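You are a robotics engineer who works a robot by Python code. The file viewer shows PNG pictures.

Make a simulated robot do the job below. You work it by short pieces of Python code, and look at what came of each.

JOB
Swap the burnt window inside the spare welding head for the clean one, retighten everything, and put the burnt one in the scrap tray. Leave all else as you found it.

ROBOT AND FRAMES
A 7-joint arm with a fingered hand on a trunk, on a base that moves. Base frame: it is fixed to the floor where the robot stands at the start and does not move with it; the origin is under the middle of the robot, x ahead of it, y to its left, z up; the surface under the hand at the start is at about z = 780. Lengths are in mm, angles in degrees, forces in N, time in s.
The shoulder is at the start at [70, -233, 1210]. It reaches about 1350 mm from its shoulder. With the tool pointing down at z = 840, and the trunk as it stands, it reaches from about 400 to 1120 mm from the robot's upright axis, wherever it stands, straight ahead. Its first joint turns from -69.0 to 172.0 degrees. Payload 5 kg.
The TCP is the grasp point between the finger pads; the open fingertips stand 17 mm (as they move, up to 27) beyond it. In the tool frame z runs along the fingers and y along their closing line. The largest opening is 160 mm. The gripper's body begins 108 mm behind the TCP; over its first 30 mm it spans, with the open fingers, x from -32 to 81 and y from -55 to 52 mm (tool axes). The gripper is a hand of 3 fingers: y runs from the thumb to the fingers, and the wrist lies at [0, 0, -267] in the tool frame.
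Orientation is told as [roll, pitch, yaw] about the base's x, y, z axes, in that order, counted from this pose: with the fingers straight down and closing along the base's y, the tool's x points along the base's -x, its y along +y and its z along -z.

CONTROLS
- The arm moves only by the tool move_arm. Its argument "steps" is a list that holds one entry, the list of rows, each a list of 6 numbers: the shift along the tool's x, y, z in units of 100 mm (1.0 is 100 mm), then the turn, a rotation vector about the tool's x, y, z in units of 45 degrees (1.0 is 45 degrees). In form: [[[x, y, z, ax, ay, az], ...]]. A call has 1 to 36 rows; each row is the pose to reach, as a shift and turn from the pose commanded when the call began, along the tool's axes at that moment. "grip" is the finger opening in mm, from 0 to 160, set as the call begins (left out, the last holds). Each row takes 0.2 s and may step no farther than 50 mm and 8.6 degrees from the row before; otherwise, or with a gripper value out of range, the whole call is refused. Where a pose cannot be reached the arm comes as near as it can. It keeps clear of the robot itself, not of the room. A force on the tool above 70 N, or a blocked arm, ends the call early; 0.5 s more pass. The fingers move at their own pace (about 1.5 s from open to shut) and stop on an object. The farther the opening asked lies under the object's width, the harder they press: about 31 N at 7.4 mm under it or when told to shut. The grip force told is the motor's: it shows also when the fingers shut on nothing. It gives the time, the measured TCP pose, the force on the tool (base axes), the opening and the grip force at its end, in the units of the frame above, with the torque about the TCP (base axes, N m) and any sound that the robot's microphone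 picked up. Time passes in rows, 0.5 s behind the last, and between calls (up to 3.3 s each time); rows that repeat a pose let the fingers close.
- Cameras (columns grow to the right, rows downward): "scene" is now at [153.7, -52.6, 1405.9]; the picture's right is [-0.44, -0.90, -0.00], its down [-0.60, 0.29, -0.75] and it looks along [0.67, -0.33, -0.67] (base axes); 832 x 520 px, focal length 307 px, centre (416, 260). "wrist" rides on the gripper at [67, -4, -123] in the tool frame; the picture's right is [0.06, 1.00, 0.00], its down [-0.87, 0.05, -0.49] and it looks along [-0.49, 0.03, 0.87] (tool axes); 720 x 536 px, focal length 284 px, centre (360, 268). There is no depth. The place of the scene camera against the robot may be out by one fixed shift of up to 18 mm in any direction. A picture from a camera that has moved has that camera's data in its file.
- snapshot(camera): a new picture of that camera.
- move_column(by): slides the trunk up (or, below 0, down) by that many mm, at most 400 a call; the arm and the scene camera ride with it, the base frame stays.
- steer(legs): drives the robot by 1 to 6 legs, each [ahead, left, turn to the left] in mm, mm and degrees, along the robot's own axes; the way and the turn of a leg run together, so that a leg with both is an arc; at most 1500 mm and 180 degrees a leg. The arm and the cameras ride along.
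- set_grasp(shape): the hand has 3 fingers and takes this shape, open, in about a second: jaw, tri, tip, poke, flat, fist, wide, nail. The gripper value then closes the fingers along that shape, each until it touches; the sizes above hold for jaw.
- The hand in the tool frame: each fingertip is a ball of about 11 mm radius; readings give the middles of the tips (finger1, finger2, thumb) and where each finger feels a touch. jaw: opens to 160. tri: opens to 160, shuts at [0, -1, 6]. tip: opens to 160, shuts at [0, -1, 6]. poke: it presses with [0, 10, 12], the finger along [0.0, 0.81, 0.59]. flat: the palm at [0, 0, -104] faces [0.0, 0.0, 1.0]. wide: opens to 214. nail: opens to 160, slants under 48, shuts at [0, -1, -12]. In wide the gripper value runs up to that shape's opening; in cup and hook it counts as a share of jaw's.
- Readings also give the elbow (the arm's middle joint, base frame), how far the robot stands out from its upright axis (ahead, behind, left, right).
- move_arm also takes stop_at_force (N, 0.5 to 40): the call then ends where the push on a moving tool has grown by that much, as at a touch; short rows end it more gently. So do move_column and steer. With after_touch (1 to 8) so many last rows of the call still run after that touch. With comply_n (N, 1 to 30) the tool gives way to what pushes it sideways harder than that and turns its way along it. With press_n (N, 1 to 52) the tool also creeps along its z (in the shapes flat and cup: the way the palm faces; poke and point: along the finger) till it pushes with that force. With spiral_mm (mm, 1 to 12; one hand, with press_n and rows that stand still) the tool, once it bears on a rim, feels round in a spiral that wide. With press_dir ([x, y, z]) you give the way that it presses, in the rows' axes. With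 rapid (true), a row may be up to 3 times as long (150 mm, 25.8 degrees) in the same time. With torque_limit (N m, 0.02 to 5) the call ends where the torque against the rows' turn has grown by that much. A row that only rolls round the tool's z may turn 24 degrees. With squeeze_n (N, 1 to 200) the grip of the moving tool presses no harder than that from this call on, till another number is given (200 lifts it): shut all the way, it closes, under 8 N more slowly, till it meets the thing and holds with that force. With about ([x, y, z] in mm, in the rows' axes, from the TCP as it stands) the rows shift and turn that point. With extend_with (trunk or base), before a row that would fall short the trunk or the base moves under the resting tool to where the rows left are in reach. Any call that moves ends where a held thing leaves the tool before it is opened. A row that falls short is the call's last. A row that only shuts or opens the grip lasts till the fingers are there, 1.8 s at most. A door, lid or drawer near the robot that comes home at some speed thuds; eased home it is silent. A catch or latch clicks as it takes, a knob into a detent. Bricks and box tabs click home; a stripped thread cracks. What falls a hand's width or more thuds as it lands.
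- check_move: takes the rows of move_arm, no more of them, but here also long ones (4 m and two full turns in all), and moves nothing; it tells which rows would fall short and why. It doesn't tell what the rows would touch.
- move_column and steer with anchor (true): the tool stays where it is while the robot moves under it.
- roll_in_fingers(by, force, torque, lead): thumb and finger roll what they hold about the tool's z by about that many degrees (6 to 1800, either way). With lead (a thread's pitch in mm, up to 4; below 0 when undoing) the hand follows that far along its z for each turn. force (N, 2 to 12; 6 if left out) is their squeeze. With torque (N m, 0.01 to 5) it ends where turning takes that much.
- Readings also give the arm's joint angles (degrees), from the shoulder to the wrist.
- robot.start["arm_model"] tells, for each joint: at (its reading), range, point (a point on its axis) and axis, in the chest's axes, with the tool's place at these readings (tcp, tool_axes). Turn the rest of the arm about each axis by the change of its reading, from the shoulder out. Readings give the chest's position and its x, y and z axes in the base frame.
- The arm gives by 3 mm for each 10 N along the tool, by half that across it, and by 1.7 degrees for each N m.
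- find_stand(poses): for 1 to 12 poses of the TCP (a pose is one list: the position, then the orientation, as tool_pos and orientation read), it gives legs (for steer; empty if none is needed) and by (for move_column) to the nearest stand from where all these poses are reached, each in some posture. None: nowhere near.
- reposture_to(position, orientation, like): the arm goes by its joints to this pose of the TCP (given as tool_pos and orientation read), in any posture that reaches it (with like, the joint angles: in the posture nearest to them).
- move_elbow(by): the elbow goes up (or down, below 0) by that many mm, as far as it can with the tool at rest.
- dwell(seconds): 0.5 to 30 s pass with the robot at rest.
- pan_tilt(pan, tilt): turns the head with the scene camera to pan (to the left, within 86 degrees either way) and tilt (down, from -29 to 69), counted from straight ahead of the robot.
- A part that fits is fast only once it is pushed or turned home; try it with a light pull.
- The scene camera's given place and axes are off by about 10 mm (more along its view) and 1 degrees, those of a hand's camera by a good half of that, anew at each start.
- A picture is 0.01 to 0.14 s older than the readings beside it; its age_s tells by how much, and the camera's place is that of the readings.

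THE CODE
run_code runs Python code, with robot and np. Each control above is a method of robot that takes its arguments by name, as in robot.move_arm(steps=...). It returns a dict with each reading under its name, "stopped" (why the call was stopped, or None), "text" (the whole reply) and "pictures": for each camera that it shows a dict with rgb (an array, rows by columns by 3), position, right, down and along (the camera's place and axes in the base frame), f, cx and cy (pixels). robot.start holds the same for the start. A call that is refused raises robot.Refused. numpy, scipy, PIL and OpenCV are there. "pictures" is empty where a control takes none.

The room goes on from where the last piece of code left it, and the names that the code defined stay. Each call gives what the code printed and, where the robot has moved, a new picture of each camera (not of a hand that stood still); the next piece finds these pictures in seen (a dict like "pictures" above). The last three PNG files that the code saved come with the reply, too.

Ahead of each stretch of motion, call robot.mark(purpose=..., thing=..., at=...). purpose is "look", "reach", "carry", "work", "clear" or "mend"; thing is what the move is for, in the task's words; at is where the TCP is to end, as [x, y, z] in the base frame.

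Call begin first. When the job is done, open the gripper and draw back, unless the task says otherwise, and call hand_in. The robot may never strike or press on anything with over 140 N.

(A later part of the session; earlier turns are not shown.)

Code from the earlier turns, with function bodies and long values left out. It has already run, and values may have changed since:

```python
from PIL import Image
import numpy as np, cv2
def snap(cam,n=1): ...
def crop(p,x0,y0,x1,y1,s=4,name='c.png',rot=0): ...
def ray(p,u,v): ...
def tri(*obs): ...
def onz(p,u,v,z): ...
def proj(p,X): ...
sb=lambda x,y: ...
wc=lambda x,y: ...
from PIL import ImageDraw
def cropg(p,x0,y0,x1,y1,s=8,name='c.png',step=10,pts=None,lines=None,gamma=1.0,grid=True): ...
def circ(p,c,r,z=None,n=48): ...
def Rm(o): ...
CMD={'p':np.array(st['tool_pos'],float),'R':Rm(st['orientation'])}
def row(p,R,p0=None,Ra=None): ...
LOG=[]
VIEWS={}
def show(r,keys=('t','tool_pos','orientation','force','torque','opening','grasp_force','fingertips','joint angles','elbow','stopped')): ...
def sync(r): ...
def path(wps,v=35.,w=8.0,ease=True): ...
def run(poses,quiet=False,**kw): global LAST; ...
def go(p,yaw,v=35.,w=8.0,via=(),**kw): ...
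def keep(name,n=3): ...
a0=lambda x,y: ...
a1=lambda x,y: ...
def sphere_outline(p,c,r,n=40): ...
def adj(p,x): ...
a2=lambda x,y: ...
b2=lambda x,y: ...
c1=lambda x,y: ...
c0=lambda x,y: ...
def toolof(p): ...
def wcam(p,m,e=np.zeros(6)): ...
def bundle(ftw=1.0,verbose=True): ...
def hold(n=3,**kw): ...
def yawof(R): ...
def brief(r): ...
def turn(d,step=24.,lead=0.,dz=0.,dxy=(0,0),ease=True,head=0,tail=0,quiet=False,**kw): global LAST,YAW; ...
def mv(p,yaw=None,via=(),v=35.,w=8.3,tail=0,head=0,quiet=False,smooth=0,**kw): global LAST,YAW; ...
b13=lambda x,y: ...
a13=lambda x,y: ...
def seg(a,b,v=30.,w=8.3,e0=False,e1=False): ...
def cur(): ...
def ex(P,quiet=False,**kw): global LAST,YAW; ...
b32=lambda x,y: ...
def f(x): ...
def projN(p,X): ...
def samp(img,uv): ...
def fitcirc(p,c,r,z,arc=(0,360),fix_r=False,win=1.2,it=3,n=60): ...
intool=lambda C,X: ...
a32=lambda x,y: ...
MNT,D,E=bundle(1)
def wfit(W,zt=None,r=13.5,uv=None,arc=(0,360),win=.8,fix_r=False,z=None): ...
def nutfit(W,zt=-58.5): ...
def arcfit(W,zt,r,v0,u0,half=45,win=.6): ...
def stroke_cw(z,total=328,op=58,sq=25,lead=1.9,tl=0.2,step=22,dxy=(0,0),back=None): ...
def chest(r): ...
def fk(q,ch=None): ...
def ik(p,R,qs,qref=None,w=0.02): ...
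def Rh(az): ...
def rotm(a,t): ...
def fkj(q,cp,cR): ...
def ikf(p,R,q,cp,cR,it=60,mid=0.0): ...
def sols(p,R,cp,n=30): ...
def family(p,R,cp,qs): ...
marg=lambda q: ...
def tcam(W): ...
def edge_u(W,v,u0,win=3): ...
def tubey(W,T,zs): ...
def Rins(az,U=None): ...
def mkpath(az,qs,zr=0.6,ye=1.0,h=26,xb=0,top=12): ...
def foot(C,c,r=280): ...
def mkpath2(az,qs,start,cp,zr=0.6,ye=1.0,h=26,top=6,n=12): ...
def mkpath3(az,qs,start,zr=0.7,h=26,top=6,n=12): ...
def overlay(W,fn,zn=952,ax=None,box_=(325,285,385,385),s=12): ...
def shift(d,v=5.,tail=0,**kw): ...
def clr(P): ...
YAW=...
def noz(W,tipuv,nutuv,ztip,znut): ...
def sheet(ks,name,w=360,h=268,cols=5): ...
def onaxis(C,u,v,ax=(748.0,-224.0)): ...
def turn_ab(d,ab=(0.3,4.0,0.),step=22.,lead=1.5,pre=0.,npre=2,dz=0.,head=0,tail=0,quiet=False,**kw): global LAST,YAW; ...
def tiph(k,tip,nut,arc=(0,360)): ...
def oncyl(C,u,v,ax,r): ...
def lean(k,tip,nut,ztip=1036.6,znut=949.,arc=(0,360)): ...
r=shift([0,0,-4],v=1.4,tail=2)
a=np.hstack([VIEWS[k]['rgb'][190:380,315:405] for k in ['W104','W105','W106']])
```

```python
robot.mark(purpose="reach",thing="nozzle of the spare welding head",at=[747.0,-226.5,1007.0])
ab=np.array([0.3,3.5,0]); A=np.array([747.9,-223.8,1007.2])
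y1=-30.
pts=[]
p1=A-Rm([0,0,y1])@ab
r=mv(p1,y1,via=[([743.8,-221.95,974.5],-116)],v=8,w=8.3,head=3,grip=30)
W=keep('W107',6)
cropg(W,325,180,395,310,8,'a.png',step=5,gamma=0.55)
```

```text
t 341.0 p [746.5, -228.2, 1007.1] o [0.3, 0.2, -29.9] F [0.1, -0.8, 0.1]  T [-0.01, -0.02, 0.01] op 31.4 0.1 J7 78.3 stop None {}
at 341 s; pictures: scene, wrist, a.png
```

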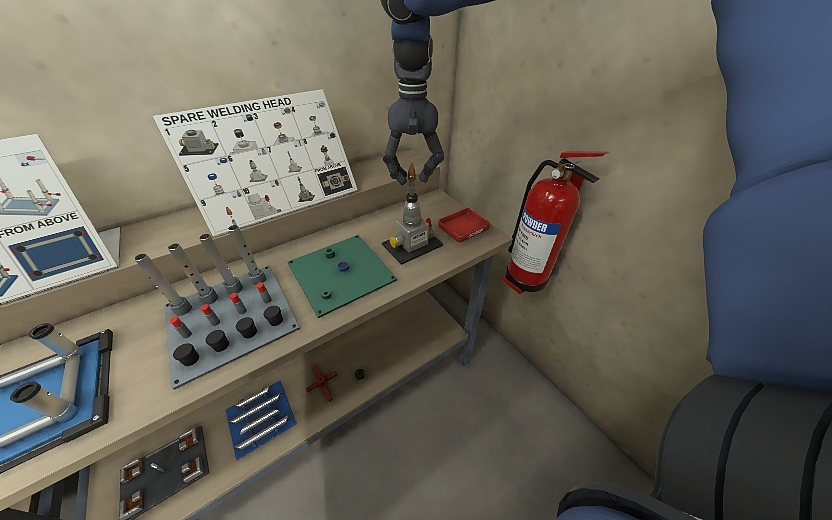

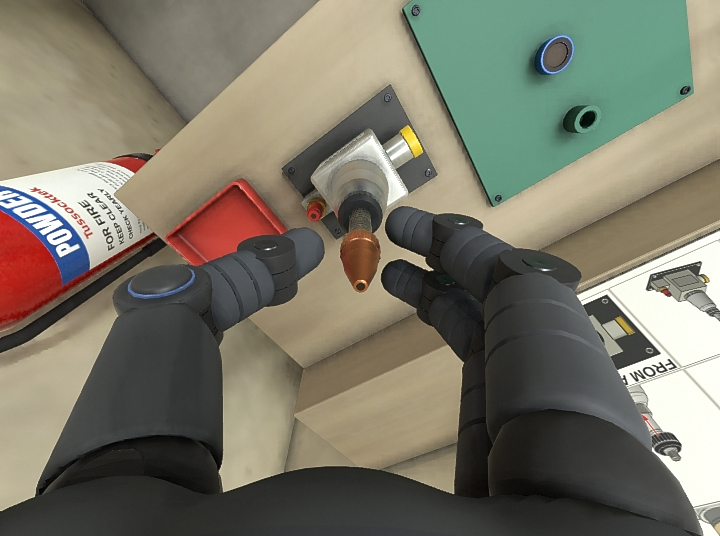

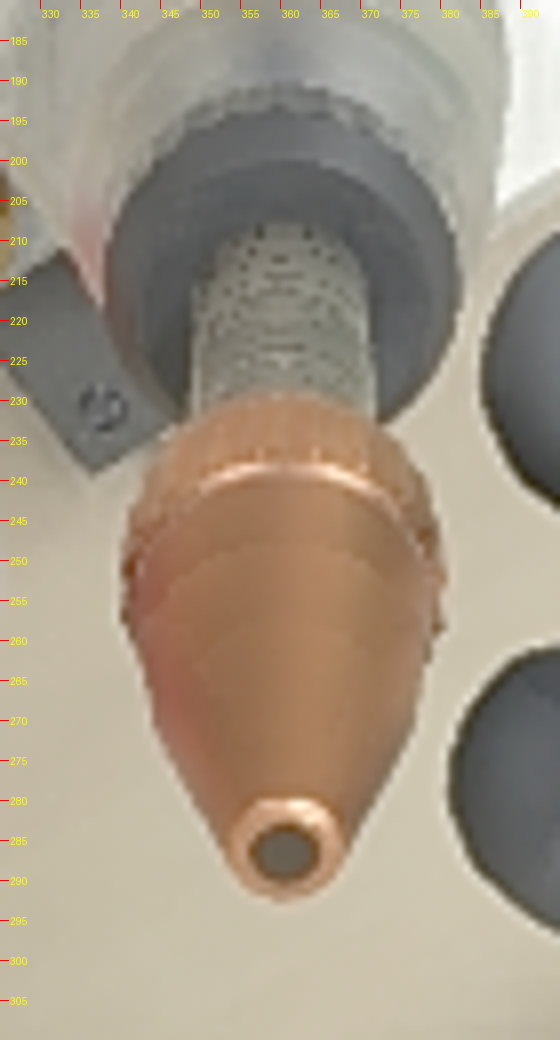

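```python
o=lean('W107',(360.5,286.3),(360.3,216.5)); print(o); tiph('W107',(360.5,286.3),(360.3,216.5))
robot.mark(purpose="work",thing="nozzle of the spare welding head",at=[746.0,-226.0,1006.5])
d=CMD['R']@np.array([o[0][0]-0.3,o[0][1]-3.3,0]); print(d)
r=shift(d,v=2,tail=1,grip=0,squeeze_n=28); r=hold(2,quiet=True); brief(r); print(r['fingertips'],r['touch'])
r=turn_ab(-8,ab=(0.3,3.3,0),pre=-1.5,npre=1,step=4,tail=1)
for dd in (-6,-6,-5,-5,-5,-4,-4):
    r=turn_ab(dd,ab=(0.3,3.3,0),step=3,tail=1,lead=1.5)
    if r['torque'][2]>0.33 or r.get('heard'): break
print(YAW,r['fingertips'],r['touch'])
```

```text
(array([ 1.67,  3.88, 58.38]), array([  1.67,   4.22, -29.22]), array([ 747.74, -222.86,  949.  ]), array([ 747.97, -223.02, 1036.6 ]), 0.14391875483125816)
W107 [ 747.29 -227.36 1007.36] nut [ 747.74 -222.86  949.  ] [ 1.67  3.88 58.38] 0.14 tip [ 747.72 -222.89 1037.03] [  1.95   4.21 -29.65]
[-0.9   1.19  0.  ]
t 341.9 p [746.5, -227.2, 1007.4] o [0.2, 0.1, -29.6] F [0.3, -1.0, 0.9]  T [0.03, 0.0, 0.0] op 13.9 0.2 J7 78.1 stop None {}
t 342.8 p [746.1, -227.6, 1006.7] o [0.2, 0.2, -29.4] F [-0.1, -2.8, 0.6] [0.22, -0.72, 0.29] T [0.0, -0.05, 0.03] op 9.9 27.9 J7 78.1 stop None {}
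[[14.4, 13.6, 4.6], [-14.6, 13.1, 6.5], [0.1, -15.1, 3.8]] [[8.0, 10.7, 5.1], [-8.9, 7.8, 6.3], [0.6, -6.6, 3.8]]
t 343.9 p [745.8, -227.2, 1006.5] o [0.0, 0.1, -37.6] F [-0.3, -2.0, 1.3]  T [0.03, -0.04, 0.09] op 9.6 28.4 J7 86.1 stop None {}
t 344.8 p [745.3, -227.6, 1006.0] o [0.2, 0.1, -43.4] F [-0.2, -3.6, 0.1]  T [0.02, -0.01, 0.07] op 9.6 28.4 J7 91.8 stop None {}
t 345.7 p [745.0, -227.2, 1006.0] o [0.3, 0.3, -49.5] F [-0.2, -4.2, 0.1]  T [-0.01, 0.01, 0.19] op 9.6 28.2 J7 97.8 stop None {}
t 346.6 p [744.9, -225.7, 1006.2] o [0.0, 0.0, -54.6] F [0.6, -4.6, 2.0]  T [-0.04, 0.01, 0.18] op 9.6 28.4 J7 102.9 stop None {}
t 347.7 p [744.9, -225.5, 1006.1] o [0.0, -0.1, -59.5] F [-2.6, -3.1, 1.3]  T [0.01, -0.03, 0.15] op 9.6 27.7 J7 107.6 stop None {}
t 348.6 p [745.4, -226.5, 1006.5] o [0.2, 0.1, -64.5] F [-1.1, -3.1, 1.1]  T [0.01, -0.03, 0.14] op 9.6 27.6 J7 112.5 stop None {}
t 349.5 p [745.3, -226.4, 1006.4] o [0.1, 0.1, -68.4] F [-1.5, -1.1, 1.8]  T [-0.01, -0.01, 0.13] op 9.6 27.8 J7 116.4 stop None {}
t 350.3 p [743.6, -224.6, 1005.9] o [0.2, 0.2, -72.7] F [-0.6, -2.2, 2.0]  T [-0.02, -0.02, 0.15] op 9.6 28.0 J7 120.7 stop None {}
-73.0 [[15.3, 11.5, 4.8], [-14.6, 13.1, 6.5], [0.1, -15.1, 3.8]] [[8.4, 9.6, 4.5], [-10.0, 8.2, 5.4], [0.7, -7.5, 3.7]]
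at 350 s; pictures: scene, wrist
```

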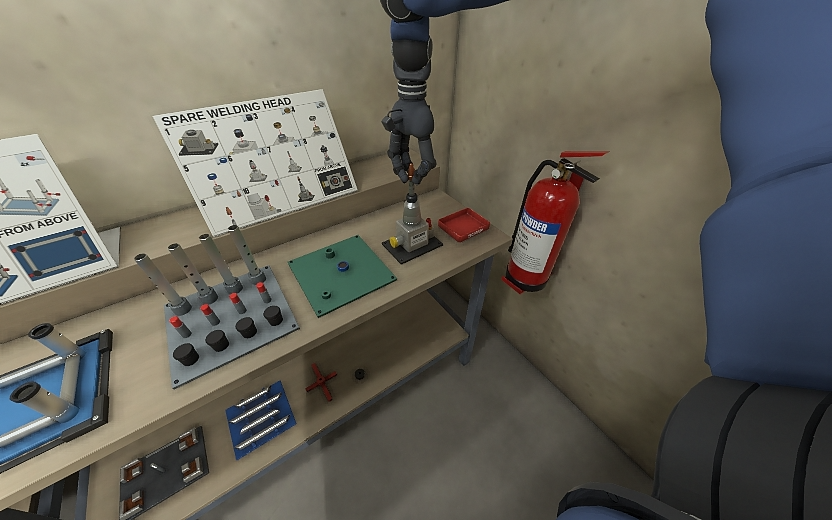

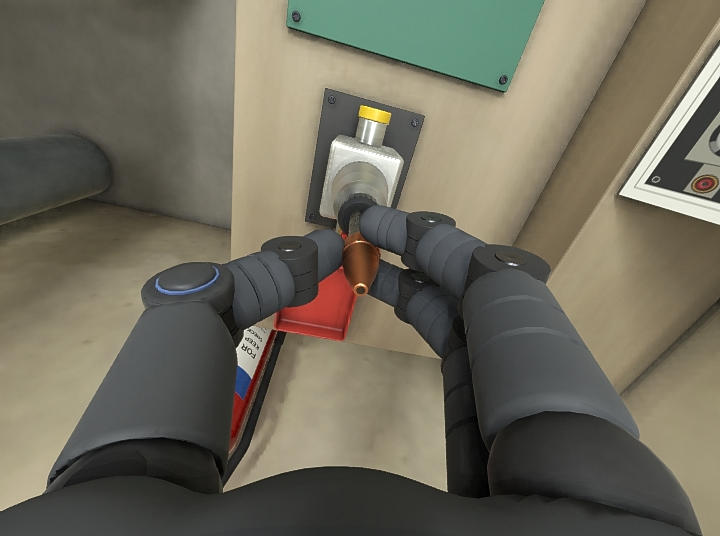

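```python
W=keep('W108',12)
robot.mark(purpose="work",thing="nozzle of the spare welding head",at=[744.0,-225.0,1006.0])
r=turn_ab(-8,ab=(0.3,3.3,0),step=4,tail=1,lead=1.5); print(r['fingertips'],r['touch'])
W=keep('W109',12)
a=np.hstack([VIEWS[k]['rgb'][222:272,335:385] for k in ['W107','W108','W109']])
Image.fromarray((255*(a/255.)**.6).astype(np.uint8)).resize((a.shape[1]*12,a.shape[0]*12),Image.LANCZOS).save('a.png')
```

```text
t 351.3 p [743.5, -224.4, 1005.9] o [0.4, 0.2, -80.5] F [-1.5, 0.8, 1.5]  T [0.01, -0.02, 0.17] op 9.5 27.5 J7 128.3 stop None {}
[[15.3, 11.5, 4.8], [-14.6, 13.1, 6.5], [0.1, -15.1, 3.8]] [[9.4, 9.3, 5.1], [-9.5, 8.3, 6.1], [-0.2, -6.9, 3.7]]
at 351 s; pictures: scene, wrist, a.png
```

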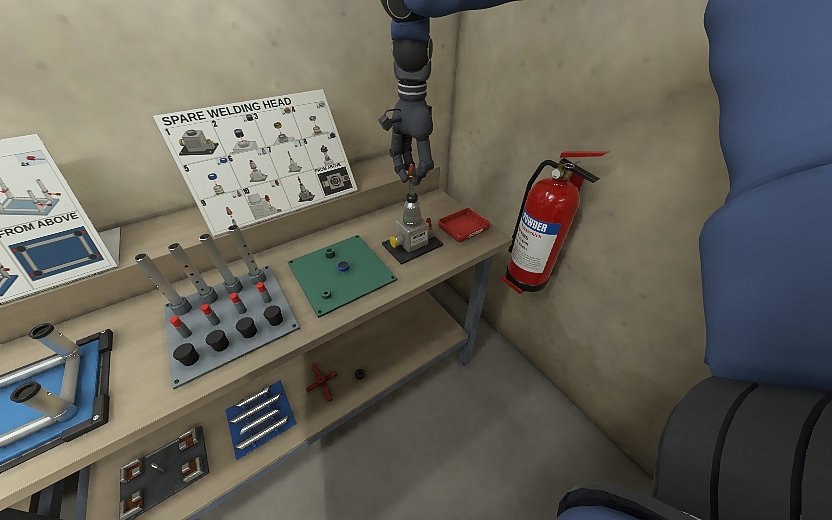

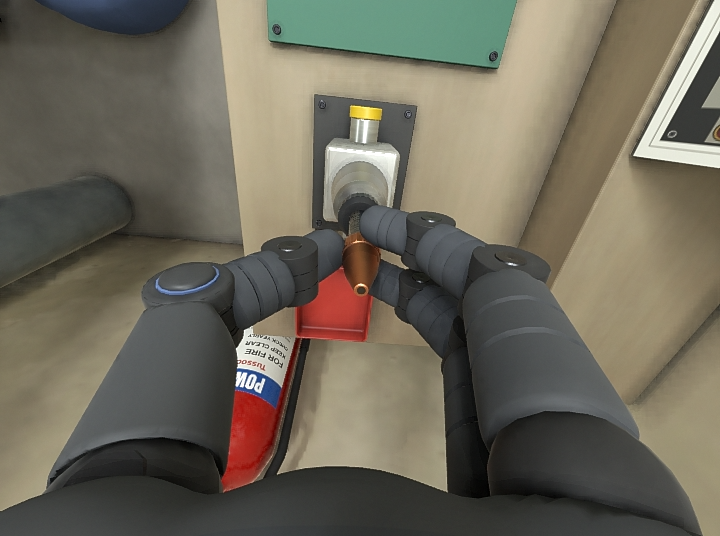

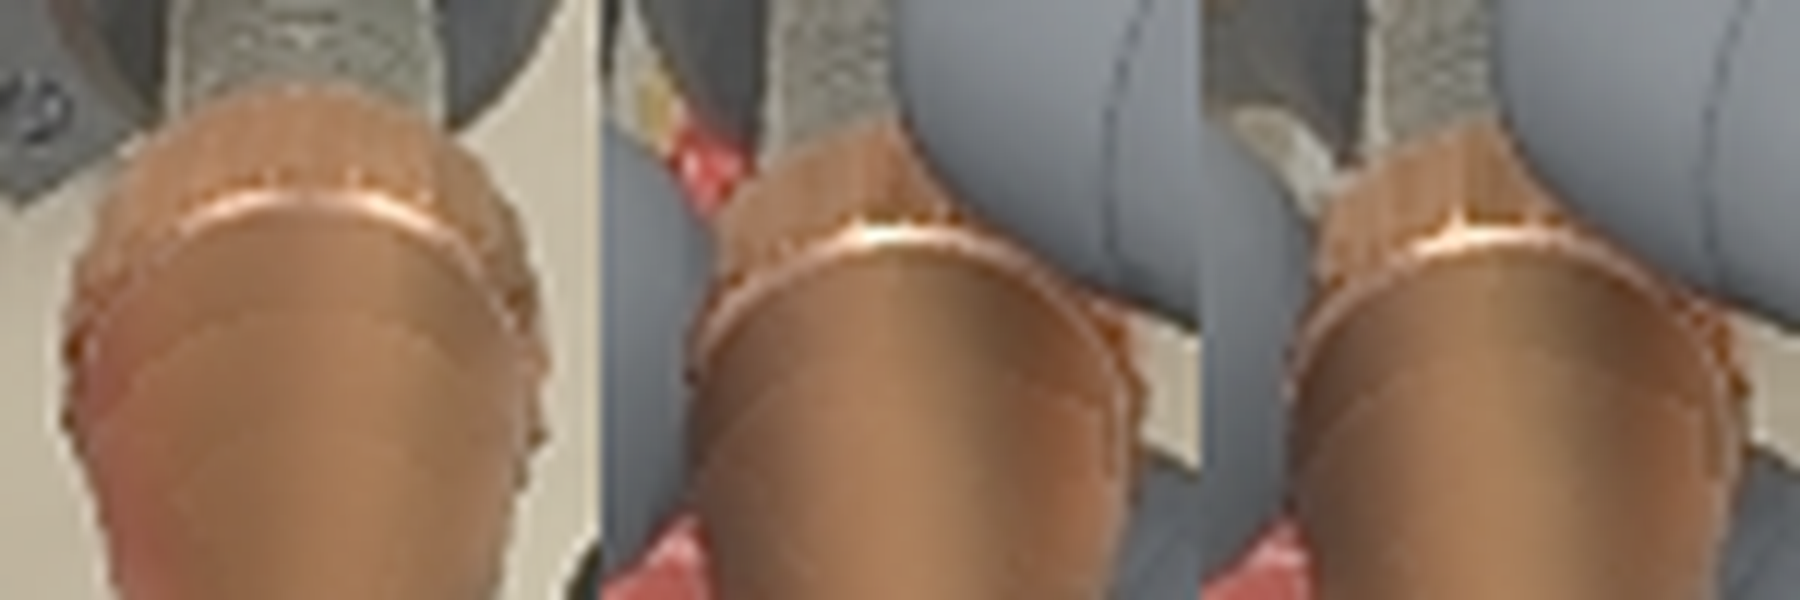

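```python
robot.mark(purpose="work",thing="nozzle of the spare welding head",at=[744.0,-224.0,1006.0])
ks=['W109']
for i in range(4):
    r=turn_ab(-5,ab=(0.3,3.3,0),step=2.5,tail=1,lead=1.5)
    k='N%d'%i; keep(k,10); ks.append(k)
    if r['torque'][2]>0.25 or r.get('heard'): break
print(YAW,r['fingertips'],r['touch'])
a=np.hstack([VIEWS[k]['rgb'][228:262,338:384] for k in ks])
Image.fromarray((255*(a/255.)**.6).astype(np.uint8)).resize((a.shape[1]*8,a.shape[0]*8),Image.LANCZOS).save('a.png')
```

```text
t 352.1 p [744.0, -224.5, 1006.7] o [0.2, 0.0, -85.4] F [-2.0, -0.1, 1.3]  T [-0.01, 0.0, 0.14] op 9.5 27.8 J7 133.1 stop None {}
t 353.0 p [743.8, -224.3, 1006.7] o [0.2, 0.1, -90.6] F [-1.3, 1.8, 1.3]  T [-0.01, -0.03, 0.14] op 9.6 27.8 J7 138.3 stop None {}
t 353.9 p [744.0, -224.1, 1006.6] o [0.1, 0.2, -95.4] F [-2.4, 1.5, 2.6]  T [-0.03, -0.05, 0.16] op 9.5 27.6 J7 143.0 stop None {}
t 354.8 p [745.1, -224.2, 1007.1] o [0.2, 0.3, -100.4] F [0.6, 0.0, 1.7]  T [-0.05, -0.05, 0.1] op 9.6 28.3 J7 148.0 stop None {}
-101.0 [[15.3, 11.5, 4.8], [-15.5, 14.0, 5.7], [0.1, -15.1, 3.8]] [[9.0, 9.1, 4.7], [-8.8, 8.9, 5.3], [-0.8, -7.1, 3.9]]
at 355 s; pictures: scene, wrist, a.png
```

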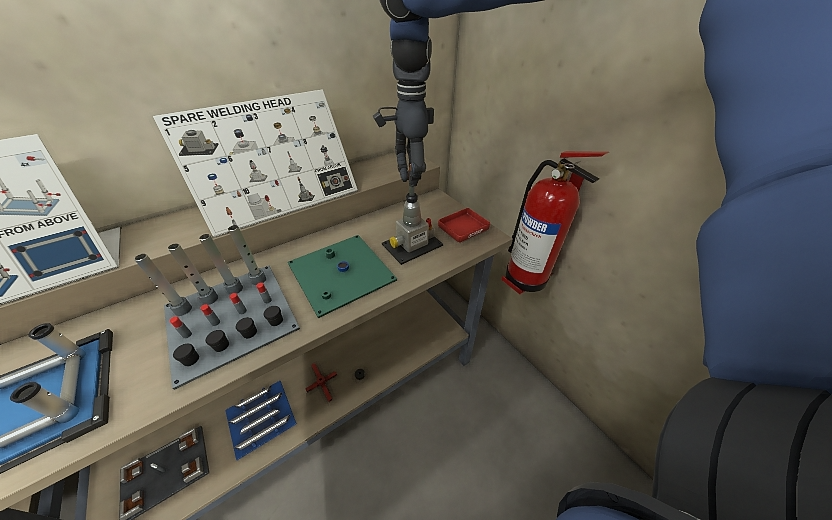

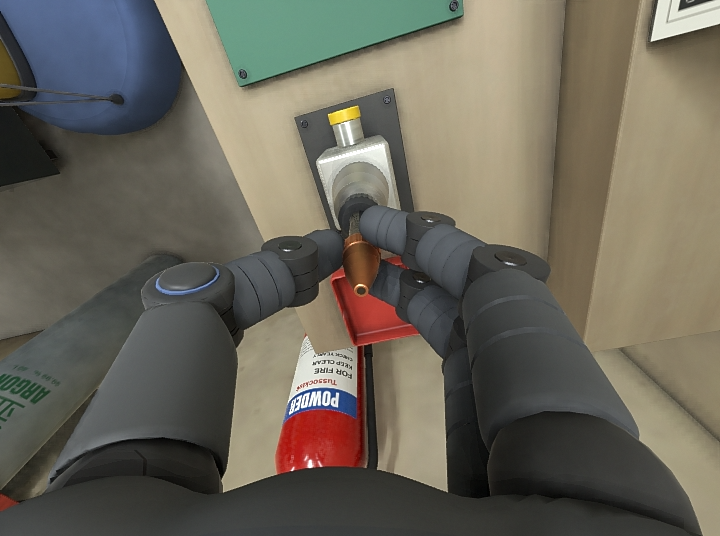

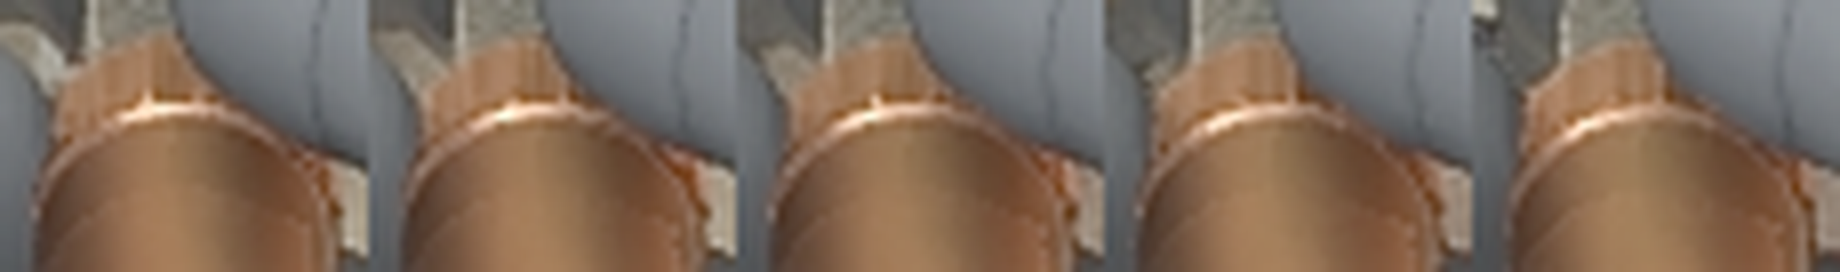

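```python
ks=['W108','W109','N0','N1','N2','N3']
s=robot.snapshot(camera='wrist'); print([k for k in s.keys()]); print(s.get('torque'))
rows=[]
for k in ks:
    a=VIEWS[k]['rgb'][228:272,338:384]
    rows.append(np.array(Image.fromarray((255*(a/255.)**.6).astype(np.uint8)).resize((46*13,44*13),Image.LANCZOS)))
Image.fromarray(np.vstack([np.hstack(rows[:3]),np.hstack(rows[3:])])).save('a.png')
rows=[]
for k in ks:
    a=VIEWS[k]['rgb'][185:240,332:387]
    rows.append(np.array(Image.fromarray((255*(a/255.)**.5).astype(np.uint8)).resize((55*10,55*10),Image.LANCZOS)))
Image.fromarray(np.vstack([np.hstack(rows[:3]),np.hstack(rows[3:])])).save('b.png')
```

```text
['stopped', 'text', 'taken', 'pictures']
None
at 355 s; pictures: a.png, b.png
```

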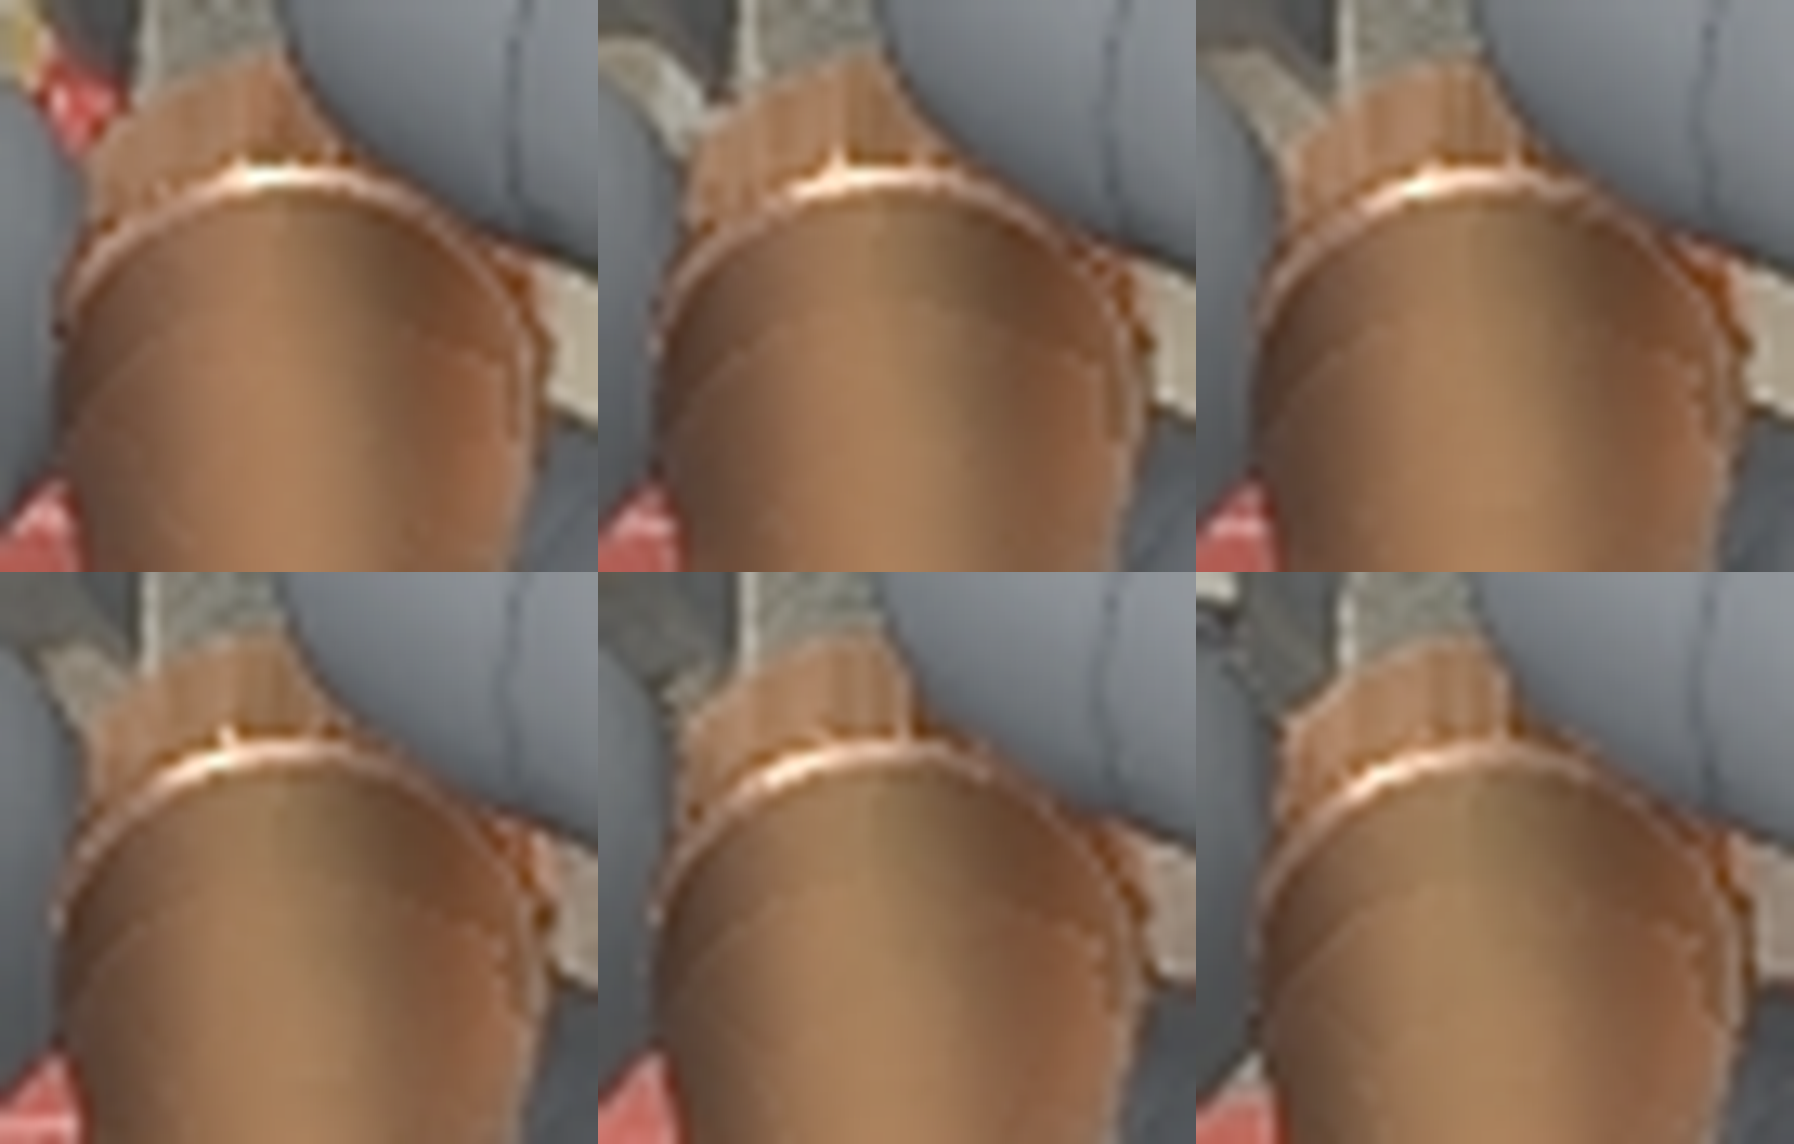

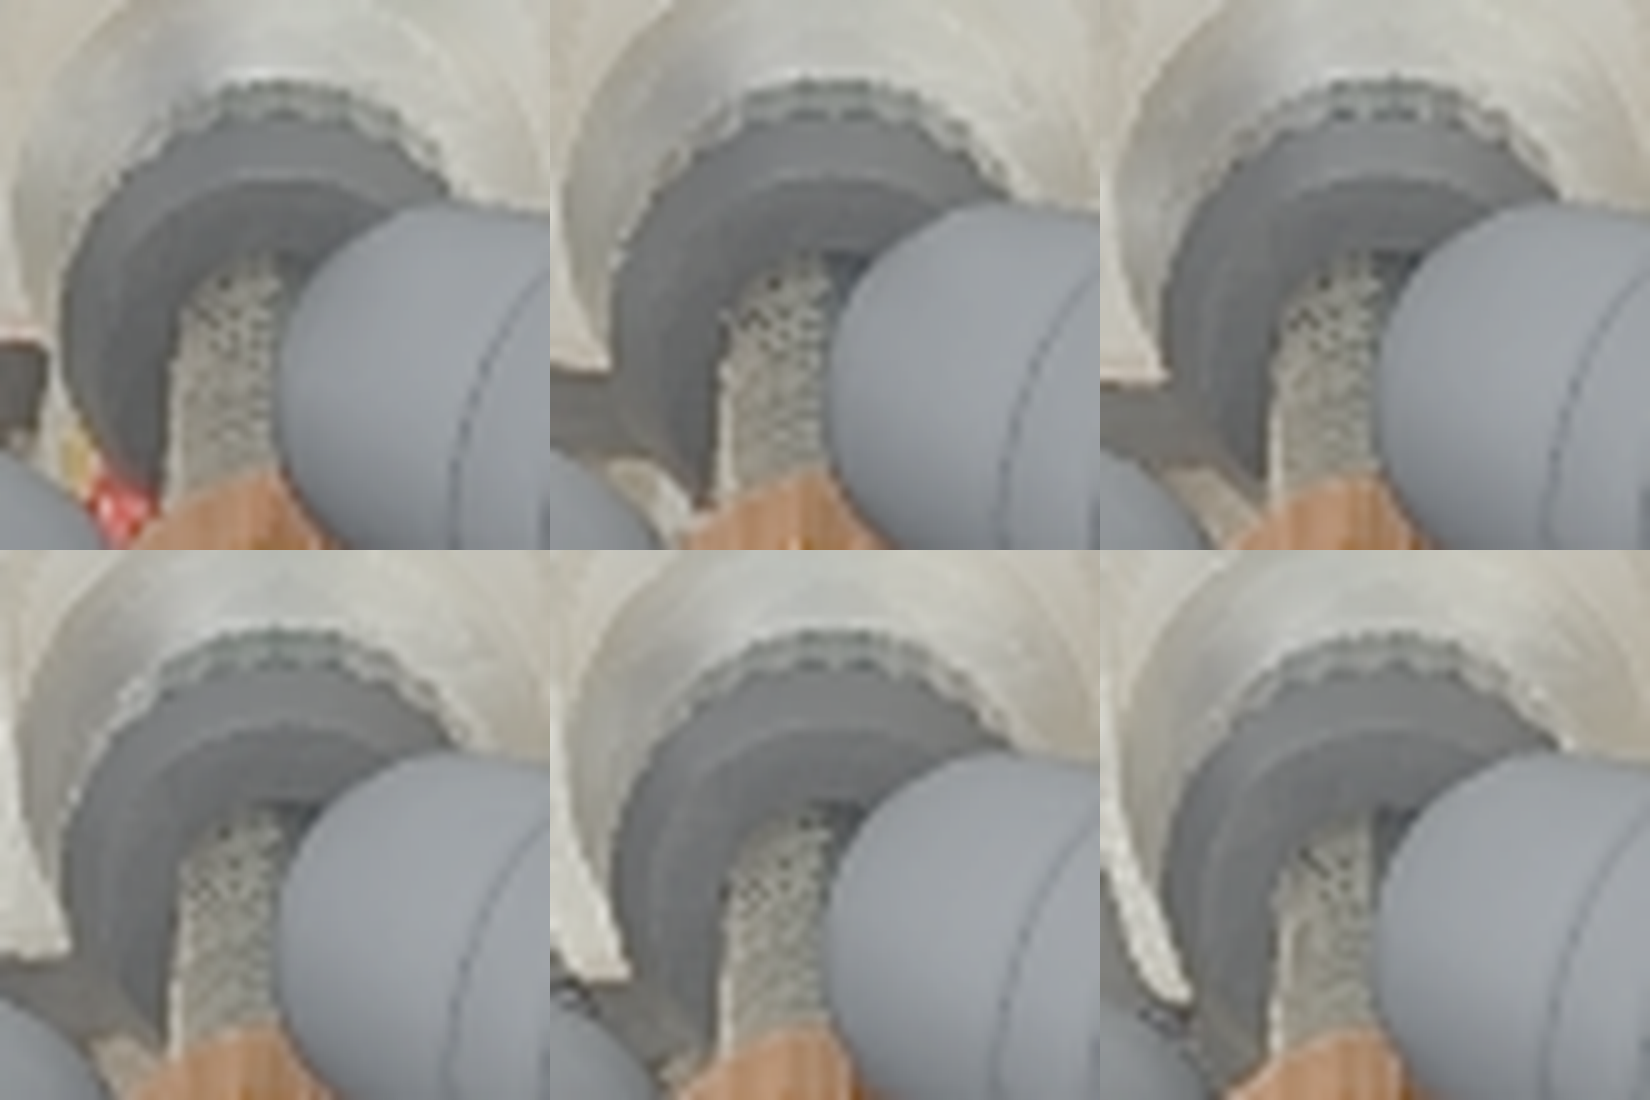

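```python
def band(k,zc,r,z0,z1,fitz=949.,guess=None):
    C=wcam(VIEWS[k],MNT)
    X=np.array([748.3,-223.5,fitz])
    for w in (2.0,1.2,.8): X,rr,e=fitcirc(C,X,15.3,fitz,win=w,fix_r=True)
    a0=np.degrees(np.arctan2(*(C['position'][:2]-X[:2])[::-1]))
    A=np.radians(a0+np.linspace(-50,50,401)); Z=np.linspace(z0,z1,15)
    P=np.stack([X[0]+r*np.cos(A)[None,:]+0*Z[:,None],X[1]+r*np.sin(A)[None,:]+0*Z[:,None],Z[:,None]+0*A[None,:]],-1)
    v=samp(VIEWS[k]['rgb'].astype(float),projN(C,P)).mean(-1)
    return np.degrees(A),v,e
ims=[]
from scipy.ndimage import gaussian_filter1d
for k in ['W83','W84','W85','W88','W89','W104','W97','W107','W76','W80']:
    A,v,e=band(k,0,15.3,937,951)
    im=np.clip((v-v.min())/(v.max()-v.min())*255,0,255).astype(np.uint8)[::-1]
    t=Image.fromarray(im).resize((1203,75),Image.BICUBIC).convert('RGB'); d=ImageDraw.Draw(t); d.text((2,2),k+' a0=%.1f'%A[200],fill=(255,255,0))
    for a in range(-360,360,10):
        if A[0]<a<A[-1]: x=(a-A[0])*12; d.line([(x,68),(x,75)],fill=(255,0,0)); d.text((x+2,62),str(a),fill=(255,0,0))
    ims.append(np.array(t))
    prof=v[9:12].mean(0); prof=prof-gaussian_filter1d(prof,30)
    w=np.hanning(401); best=[]
    for n in (20,22,24,26,28,30):
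        c=(prof*w*np.exp(-1j*n*np.radians(A))).sum()/w.sum(); best.append((n,round(abs(c),1),round(np.degrees(-np.angle(c))/n,1)))
    print(k,round(e,2),best)
Image.fromarray(np.vstack(ims)).save('a.png')
```

```text
W83 0.11 [(20, np.float64(0.5), np.float64(4.7)), (22, np.float64(0.5), np.float64(6.3)), (24, np.float64(2.0), np.float64(-2.9)), (26, np.float64(3.1), np.float64(4.0)), (28, np.float64(2.8), np.float64(-2.9)), (30, np.float64(1.3), np.float64(3.1))]
W84 0.15 [(20, np.float64(0.4), np.float64(6.1)), (22, np.float64(0.3), np.float64(4.6)), (24, np.float64(1.8), np.float64(-3.1)), (26, np.float64(3.0), np.float64(4.0)), (28, np.float64(2.8), np.float64(-2.9)), (30, np.float64(1.5), np.float64(3.1))]
W85 0.21 [(20, np.float64(0.5), np.float64(6.5)), (22, np.float64(0.3), np.float64(-2.5)), (24, np.float64(0.8), np.float64(-3.2)), (26, np.float64(2.1), np.float64(3.9)), (28, np.float64(2.3), np.float64(-3.0)), (30, np.float64(1.3), np.float64(3.0))]
W88 0.16 [(20, np.float64(1.2), np.float64(-8.0)), (22, np.float64(1.2), np.float64(1.1)), (24, np.float64(1.4), np.float64(-4.1)), (26, np.float64(2.5), np.float64(4.1)), (28, np.float64(2.5), np.float64(-2.4)), (30, np.float64(1.3), np.float64(3.9))]
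W89 0.16 [(20, np.float64(0.5), np.float64(-5.6)), (22, np.float64(1.1), np.float64(5.7)), (24, np.float64(3.0), np.float64(-3.5)), (26, np.float64(4.0), np.float64(1.9)), (28, np.float64(3.3), np.float64(6.4)), (30, np.float64(1.6), np.float64(-1.9))]
W104 0.18 [(20, np.float64(0.2), np.float64(8.7)), (22, np.float64(1.2), np.float64(6.1)), (24, np.float64(3.1), np.float64(-3.7)), (26, np.float64(4.2), np.float64(1.8)), (28, np.float64(3.6), np.float64(-6.3)), (30, np.float64(1.8), np.float64(-1.3))]
W97 0.09 [(20, np.float64(0.7), np.float64(5.2)), (22, np.float64(2.0), np.float64(-6.9)), (24, np.float64(3.8), np.float64(-3.5)), (26, np.float64(4.4), np.float64(-0.9)), (28, np.float64(3.2), np.float64(1.2)), (30, np.float64(1.2), np.float64(3.2))]
W107 0.14 [(20, np.float64(1.0), np.float64(6.5)), (22, np.float64(2.0), np.float64(0.6)), (24, np.float64(3.5), np.float64(-2.6)), (26, np.float64(3.9), np.float64(-4.9)), (28, np.float64(2.9), np.float64(6.1)), (30, np.float64(1.3), np.float64(3.5))]
W76 0.12 [(20, np.float64(0.2), np.float64(1.9)), (22, np.float64(1.8), np.float64(-7.0)), (24, np.float64(3.8), np.float64(-3.7)), (26, np.float64(4.4), np.float64(-1.0)), (28, np.float64(3.4), np.float64(1.3)), (30, np.float64(1.7), np.float64(3.3))]
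W80 0.14 [(20, np.float64(1.3), np.float64(3.7)), (22, np.float64(2.9), np.float64(-7.8)), (24, np.float64(4.8), np.float64(-3.5)), (26, np.float64(5.2), np.float64(-0.2)), (28, np.float64(3.8), np.float64(2.6)), (30, np.float64(1.6), np.float64(4.8))]
at 355 s; pictures: a.png
```

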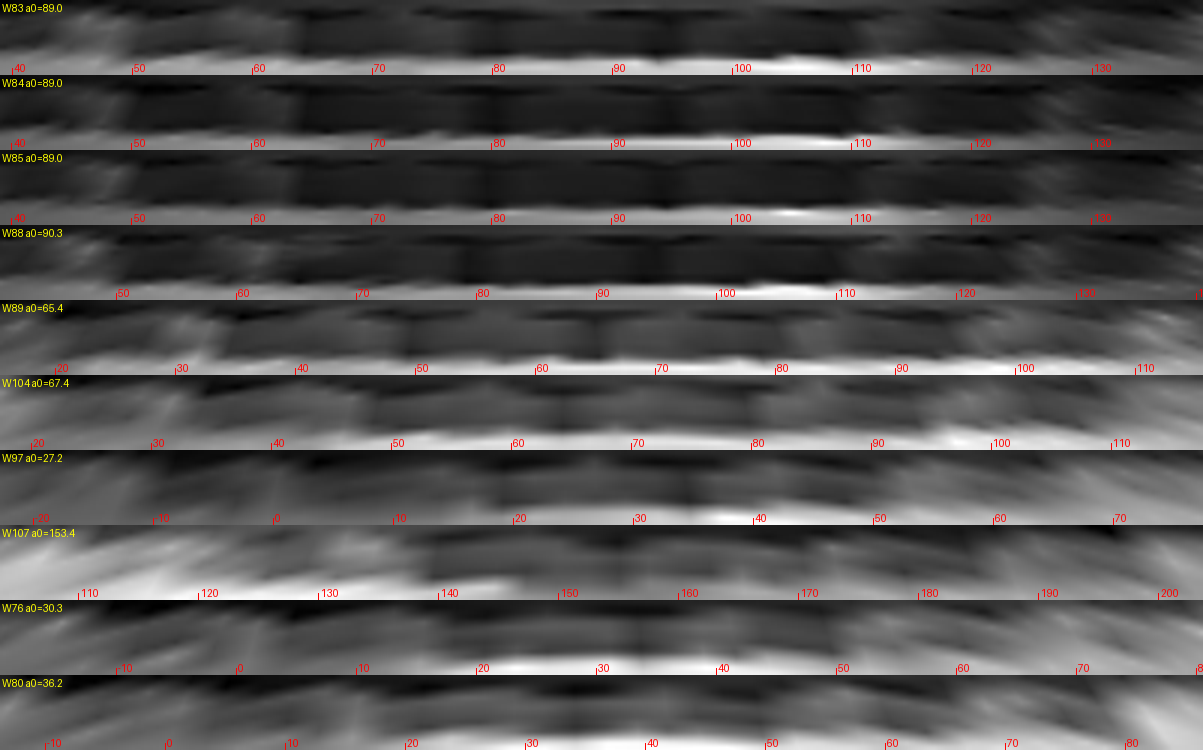

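```python
free=[(r['t'],r['torque'][2]) for r in LOG if 'torque' in r and r.get('grasp_force',0)<1 and not r.get('touch')]
free=np.array(free); print(len(free),free[:,1].mean(),free[:,1].std())
print([(t,v) for t,v in free if t<60]); print([(t,v) for t,v in free if t>230])
ax=np.array([748.2,-223.4])
for r in LOG:
    if 9<r['t']<20 or r['t']>342:
        d=ax-np.array(r['tool_pos'][:2]); F=r['force']
        print(r['t'],r['orientation'][2],r['torque'][2],round(r['torque'][2]-(d[0]*F[1]-d[1]*F[0])/1000,3),F,r['fingertips'])
```

```text
48 0.0014583333333333332 0.01914740880351409
[(np.float64(3.1), np.float64(-0.03)), (np.float64(5.8), np.float64(-0.02)), (np.float64(7.0), np.float64(0.01)), (np.float64(25.0), np.float64(-0.01)), (np.float64(40.0), np.float64(0.01)), (np.float64(54.3), np.float64(0.04))]
[(np.float64(237.7), np.float64(0.01)), (np.float64(250.0), np.float64(0.03)), (np.float64(262.0), np.float64(0.03)), (np.float64(264.6), np.float64(0.02)), (np.float64(266.5), np.float64(0.01)), (np.float64(268.2), np.float64(0.01)), (np.float64(269.6), np.float64(-0.01)), (np.float64(270.7), np.float64(-0.01)), (np.float64(272.4), np.float64(-0.02)), (np.float64(287.7), np.float64(-0.03)), (np.float64(289.4), np.float64(0.0)), (np.float64(290.1), np.float64(0.0)), (np.float64(291.2), np.float64(-0.02)), (np.float64(292.8), np.float64(0.01)), (np.float64(308.2), np.float64(0.01)), (np.float64(310.4), np.float64(0.01)), (np.float64(313.1), np.float64(-0.02)), (np.float64(333.1), np.float64(0.0)), (np.float64(341.0), np.float64(0.01))]
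9.2 -99.7 -0.01 -0.011 [-2.2, 0.1, -0.4] [[14.9, 7.4, 5.0], [-15.3, 9.5, 4.7], [0.0, -17.2, 3.0]]
9.8 -97.3 -0.02 -0.02 [-3.3, -1.4, -0.3] [[14.9, 7.4, 5.0], [-15.7, 9.5, 5.7], [0.0, -17.2, 3.0]]
10.3 -94.3 -0.09 -0.089 [-1.7, -1.0, -0.3] [[15.5, 7.7, 5.2], [-14.9, 7.9, 4.9], [0.0, -17.2, 3.0]]
11.0 -90.6 -0.17 -0.171 [-3.1, -0.9, -1.0] [[15.5, 7.7, 5.2], [-14.9, 7.9, 4.9], [0.0, -17.2, 3.0]]
11.8 -84.6 -0.19 -0.188 [-3.3, -3.5, 0.5] [[15.5, 7.7, 5.2], [-14.9, 7.9, 4.9], [0.0, -17.2, 3.0]]
12.6 -76.3 -0.2 -0.198 [-3.1, -3.4, -0.1] [[15.5, 7.7, 5.2], [-14.9, 7.9, 4.9], [0.0, -17.2, 3.0]]
13.6 -64.1 -0.1 -0.095 [-3.1, -5.2, 0.1] [[15.5, 7.7, 5.2], [-14.9, 7.9, 4.9], [0.0, -17.2, 3.0]]
14.8 -44.1 -0.02 -0.02 [-5.0, -3.5, 0.4] [[15.5, 7.7, 5.2], [-14.9, 7.9, 4.9], [0.0, -17.2, 3.0]]
16.7 91.3 -0.02 -0.018 [3.4, -5.2, 0.3] [[15.5, 7.7, 5.2], [-14.9, 7.9, 4.9], [0.0, -17.2, 3.0]]
19.0 -134.0 -0.01 -0.011 [-0.8, 1.7, 0.7] [[16.1, 8.4, 5.5], [-14.9, 9.1, 6.5], [-0.2, -16.4, 4.6]]
342.8 -29.4 0.03 0.035 [-0.1, -2.8, 0.6] [[14.4, 13.6, 4.6], [-14.6, 13.1, 6.5], [0.1, -15.1, 3.8]]
343.9 -37.6 0.09 0.094 [-0.3, -2.0, 1.3] [[15.1, 12.4, 4.9], [-14.6, 13.1, 6.5], [0.1, -15.1, 3.8]]
344.8 -43.4 0.07 0.08 [-0.2, -3.6, 0.1] [[15.1, 12.4, 4.9], [-14.6, 13.1, 6.5], [0.1, -15.1, 3.8]]
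345.7 -49.5 0.19 0.203 [-0.2, -4.2, 0.1] [[15.1, 12.4, 4.9], [-14.6, 13.1, 6.5], [0.1, -15.1, 3.8]]
346.6 -54.6 0.18 0.197 [0.6, -4.6, 2.0] [[15.1, 12.4, 4.9], [-14.6, 13.1, 6.5], [0.1, -15.1, 3.8]]
347.7 -59.5 0.15 0.155 [-2.6, -3.1, 1.3] [[15.1, 12.4, 4.9], [-14.6, 13.1, 6.5], [0.1, -15.1, 3.8]]
348.6 -64.5 0.14 0.145 [-1.1, -3.1, 1.1] [[15.1, 12.4, 4.9], [-14.6, 13.1, 6.5], [0.1, -15.1, 3.8]]
349.5 -68.4 0.13 0.129 [-1.5, -1.1, 1.8] [[15.1, 12.4, 4.9], [-14.6, 13.1, 6.5], [0.1, -15.1, 3.8]]
350.3 -72.7 0.15 0.159 [-0.6, -2.2, 2.0] [[15.3, 11.5, 4.8], [-14.6, 13.1, 6.5], [0.1, -15.1, 3.8]]
351.3 -80.5 0.17 0.165 [-1.5, 0.8, 1.5] [[15.3, 11.5, 4.8], [-14.6, 13.1, 6.5], [0.1, -15.1, 3.8]]
352.1 -85.4 0.14 0.138 [-2.0, -0.1, 1.3] [[15.3, 11.5, 4.8], [-14.6, 13.1, 6.5], [0.1, -15.1, 3.8]]
353.0 -90.6 0.14 0.131 [-1.3, 1.8, 1.3] [[15.3, 11.5, 4.8], [-14.6, 13.1, 6.5], [0.1, -15.1, 3.8]]
353.9 -95.4 0.16 0.152 [-2.4, 1.5, 2.6] [[15.3, 11.5, 4.8], [-14.6, 13.1, 6.5], [0.1, -15.1, 3.8]]
354.8 -100.4 0.1 0.1 [0.6, 0.0, 1.7] [[15.3, 11.5, 4.8], [-15.5, 14.0, 5.7], [0.1, -15.1, 3.8]]
at 355 s; pictures: none, as the robot has not moved
```

```python
robot.mark(purpose="work",thing="nozzle of the spare welding head",at=[745.5,-223.5,1005.5])
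r=shift(CMD['R']@np.array([0,2.0,0])+[0,0,-1.5],v=1.5,tail=2)
ks=['N3']; 
for i in range(3):
    r=turn_ab(-6,ab=(0.3,1.3,0),step=6,tail=1,lead=1.5)
    k='N%d'%(i+4); keep(k,10); ks.append(k)
    if r['torque'][2]>0.3 or r.get('heard'): break
print(YAW,r['fingertips'],r['touch'])
rows=[]
for k in ks:
    a=VIEWS[k]['rgb'][228:302,338:384]
    rows.append(np.array(Image.fromarray((255*(a/255.)**.6).astype(np.uint8)).resize((46*10,74*10),Image.LANCZOS)))
Image.fromarray(np.hstack(rows)).save('a.png')
```

```text
t 355.7 p [745.5, -224.3, 1006.9] o [0.1, 0.3, -100.4] F [-4.2, 1.5, 4.3] [-3.66, 0.87, 3.53] T [-0.03, 0.0, 0.07] op 10.0 28.6 J7 147.8 stop None {}
t 356.2 p [745.0, -222.9, 1004.9] o [0.1, 0.2, -106.3] F [-5.2, 0.9, 5.4]  T [-0.03, -0.03, 0.12] op 10.0 27.7 J7 153.7 stop None {}
t 356.8 p [745.4, -222.7, 1004.8] o [-0.2, 0.2, -112.3] F [-5.1, 1.5, 4.7]  T [-0.04, -0.02, 0.09] op 9.7 27.8 J7 159.6 stop None {}
t 357.4 p [745.3, -222.4, 1004.6] o [-0.2, 0.2, -118.4] F [-1.2, 2.6, 2.5]  T [0.0, -0.02, 0.1] op 9.5 27.9 J7 165.4 stop None {}
-119.0 [[15.4, 11.3, 4.7], [-14.6, 13.1, 6.7], [0.3, -14.5, 3.6]] [[9.3, 6.6, 5.0], [-9.1, 9.5, 6.6], [-0.5, -6.5, 3.8]]
at 357 s; pictures: scene, wrist, a.png
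```

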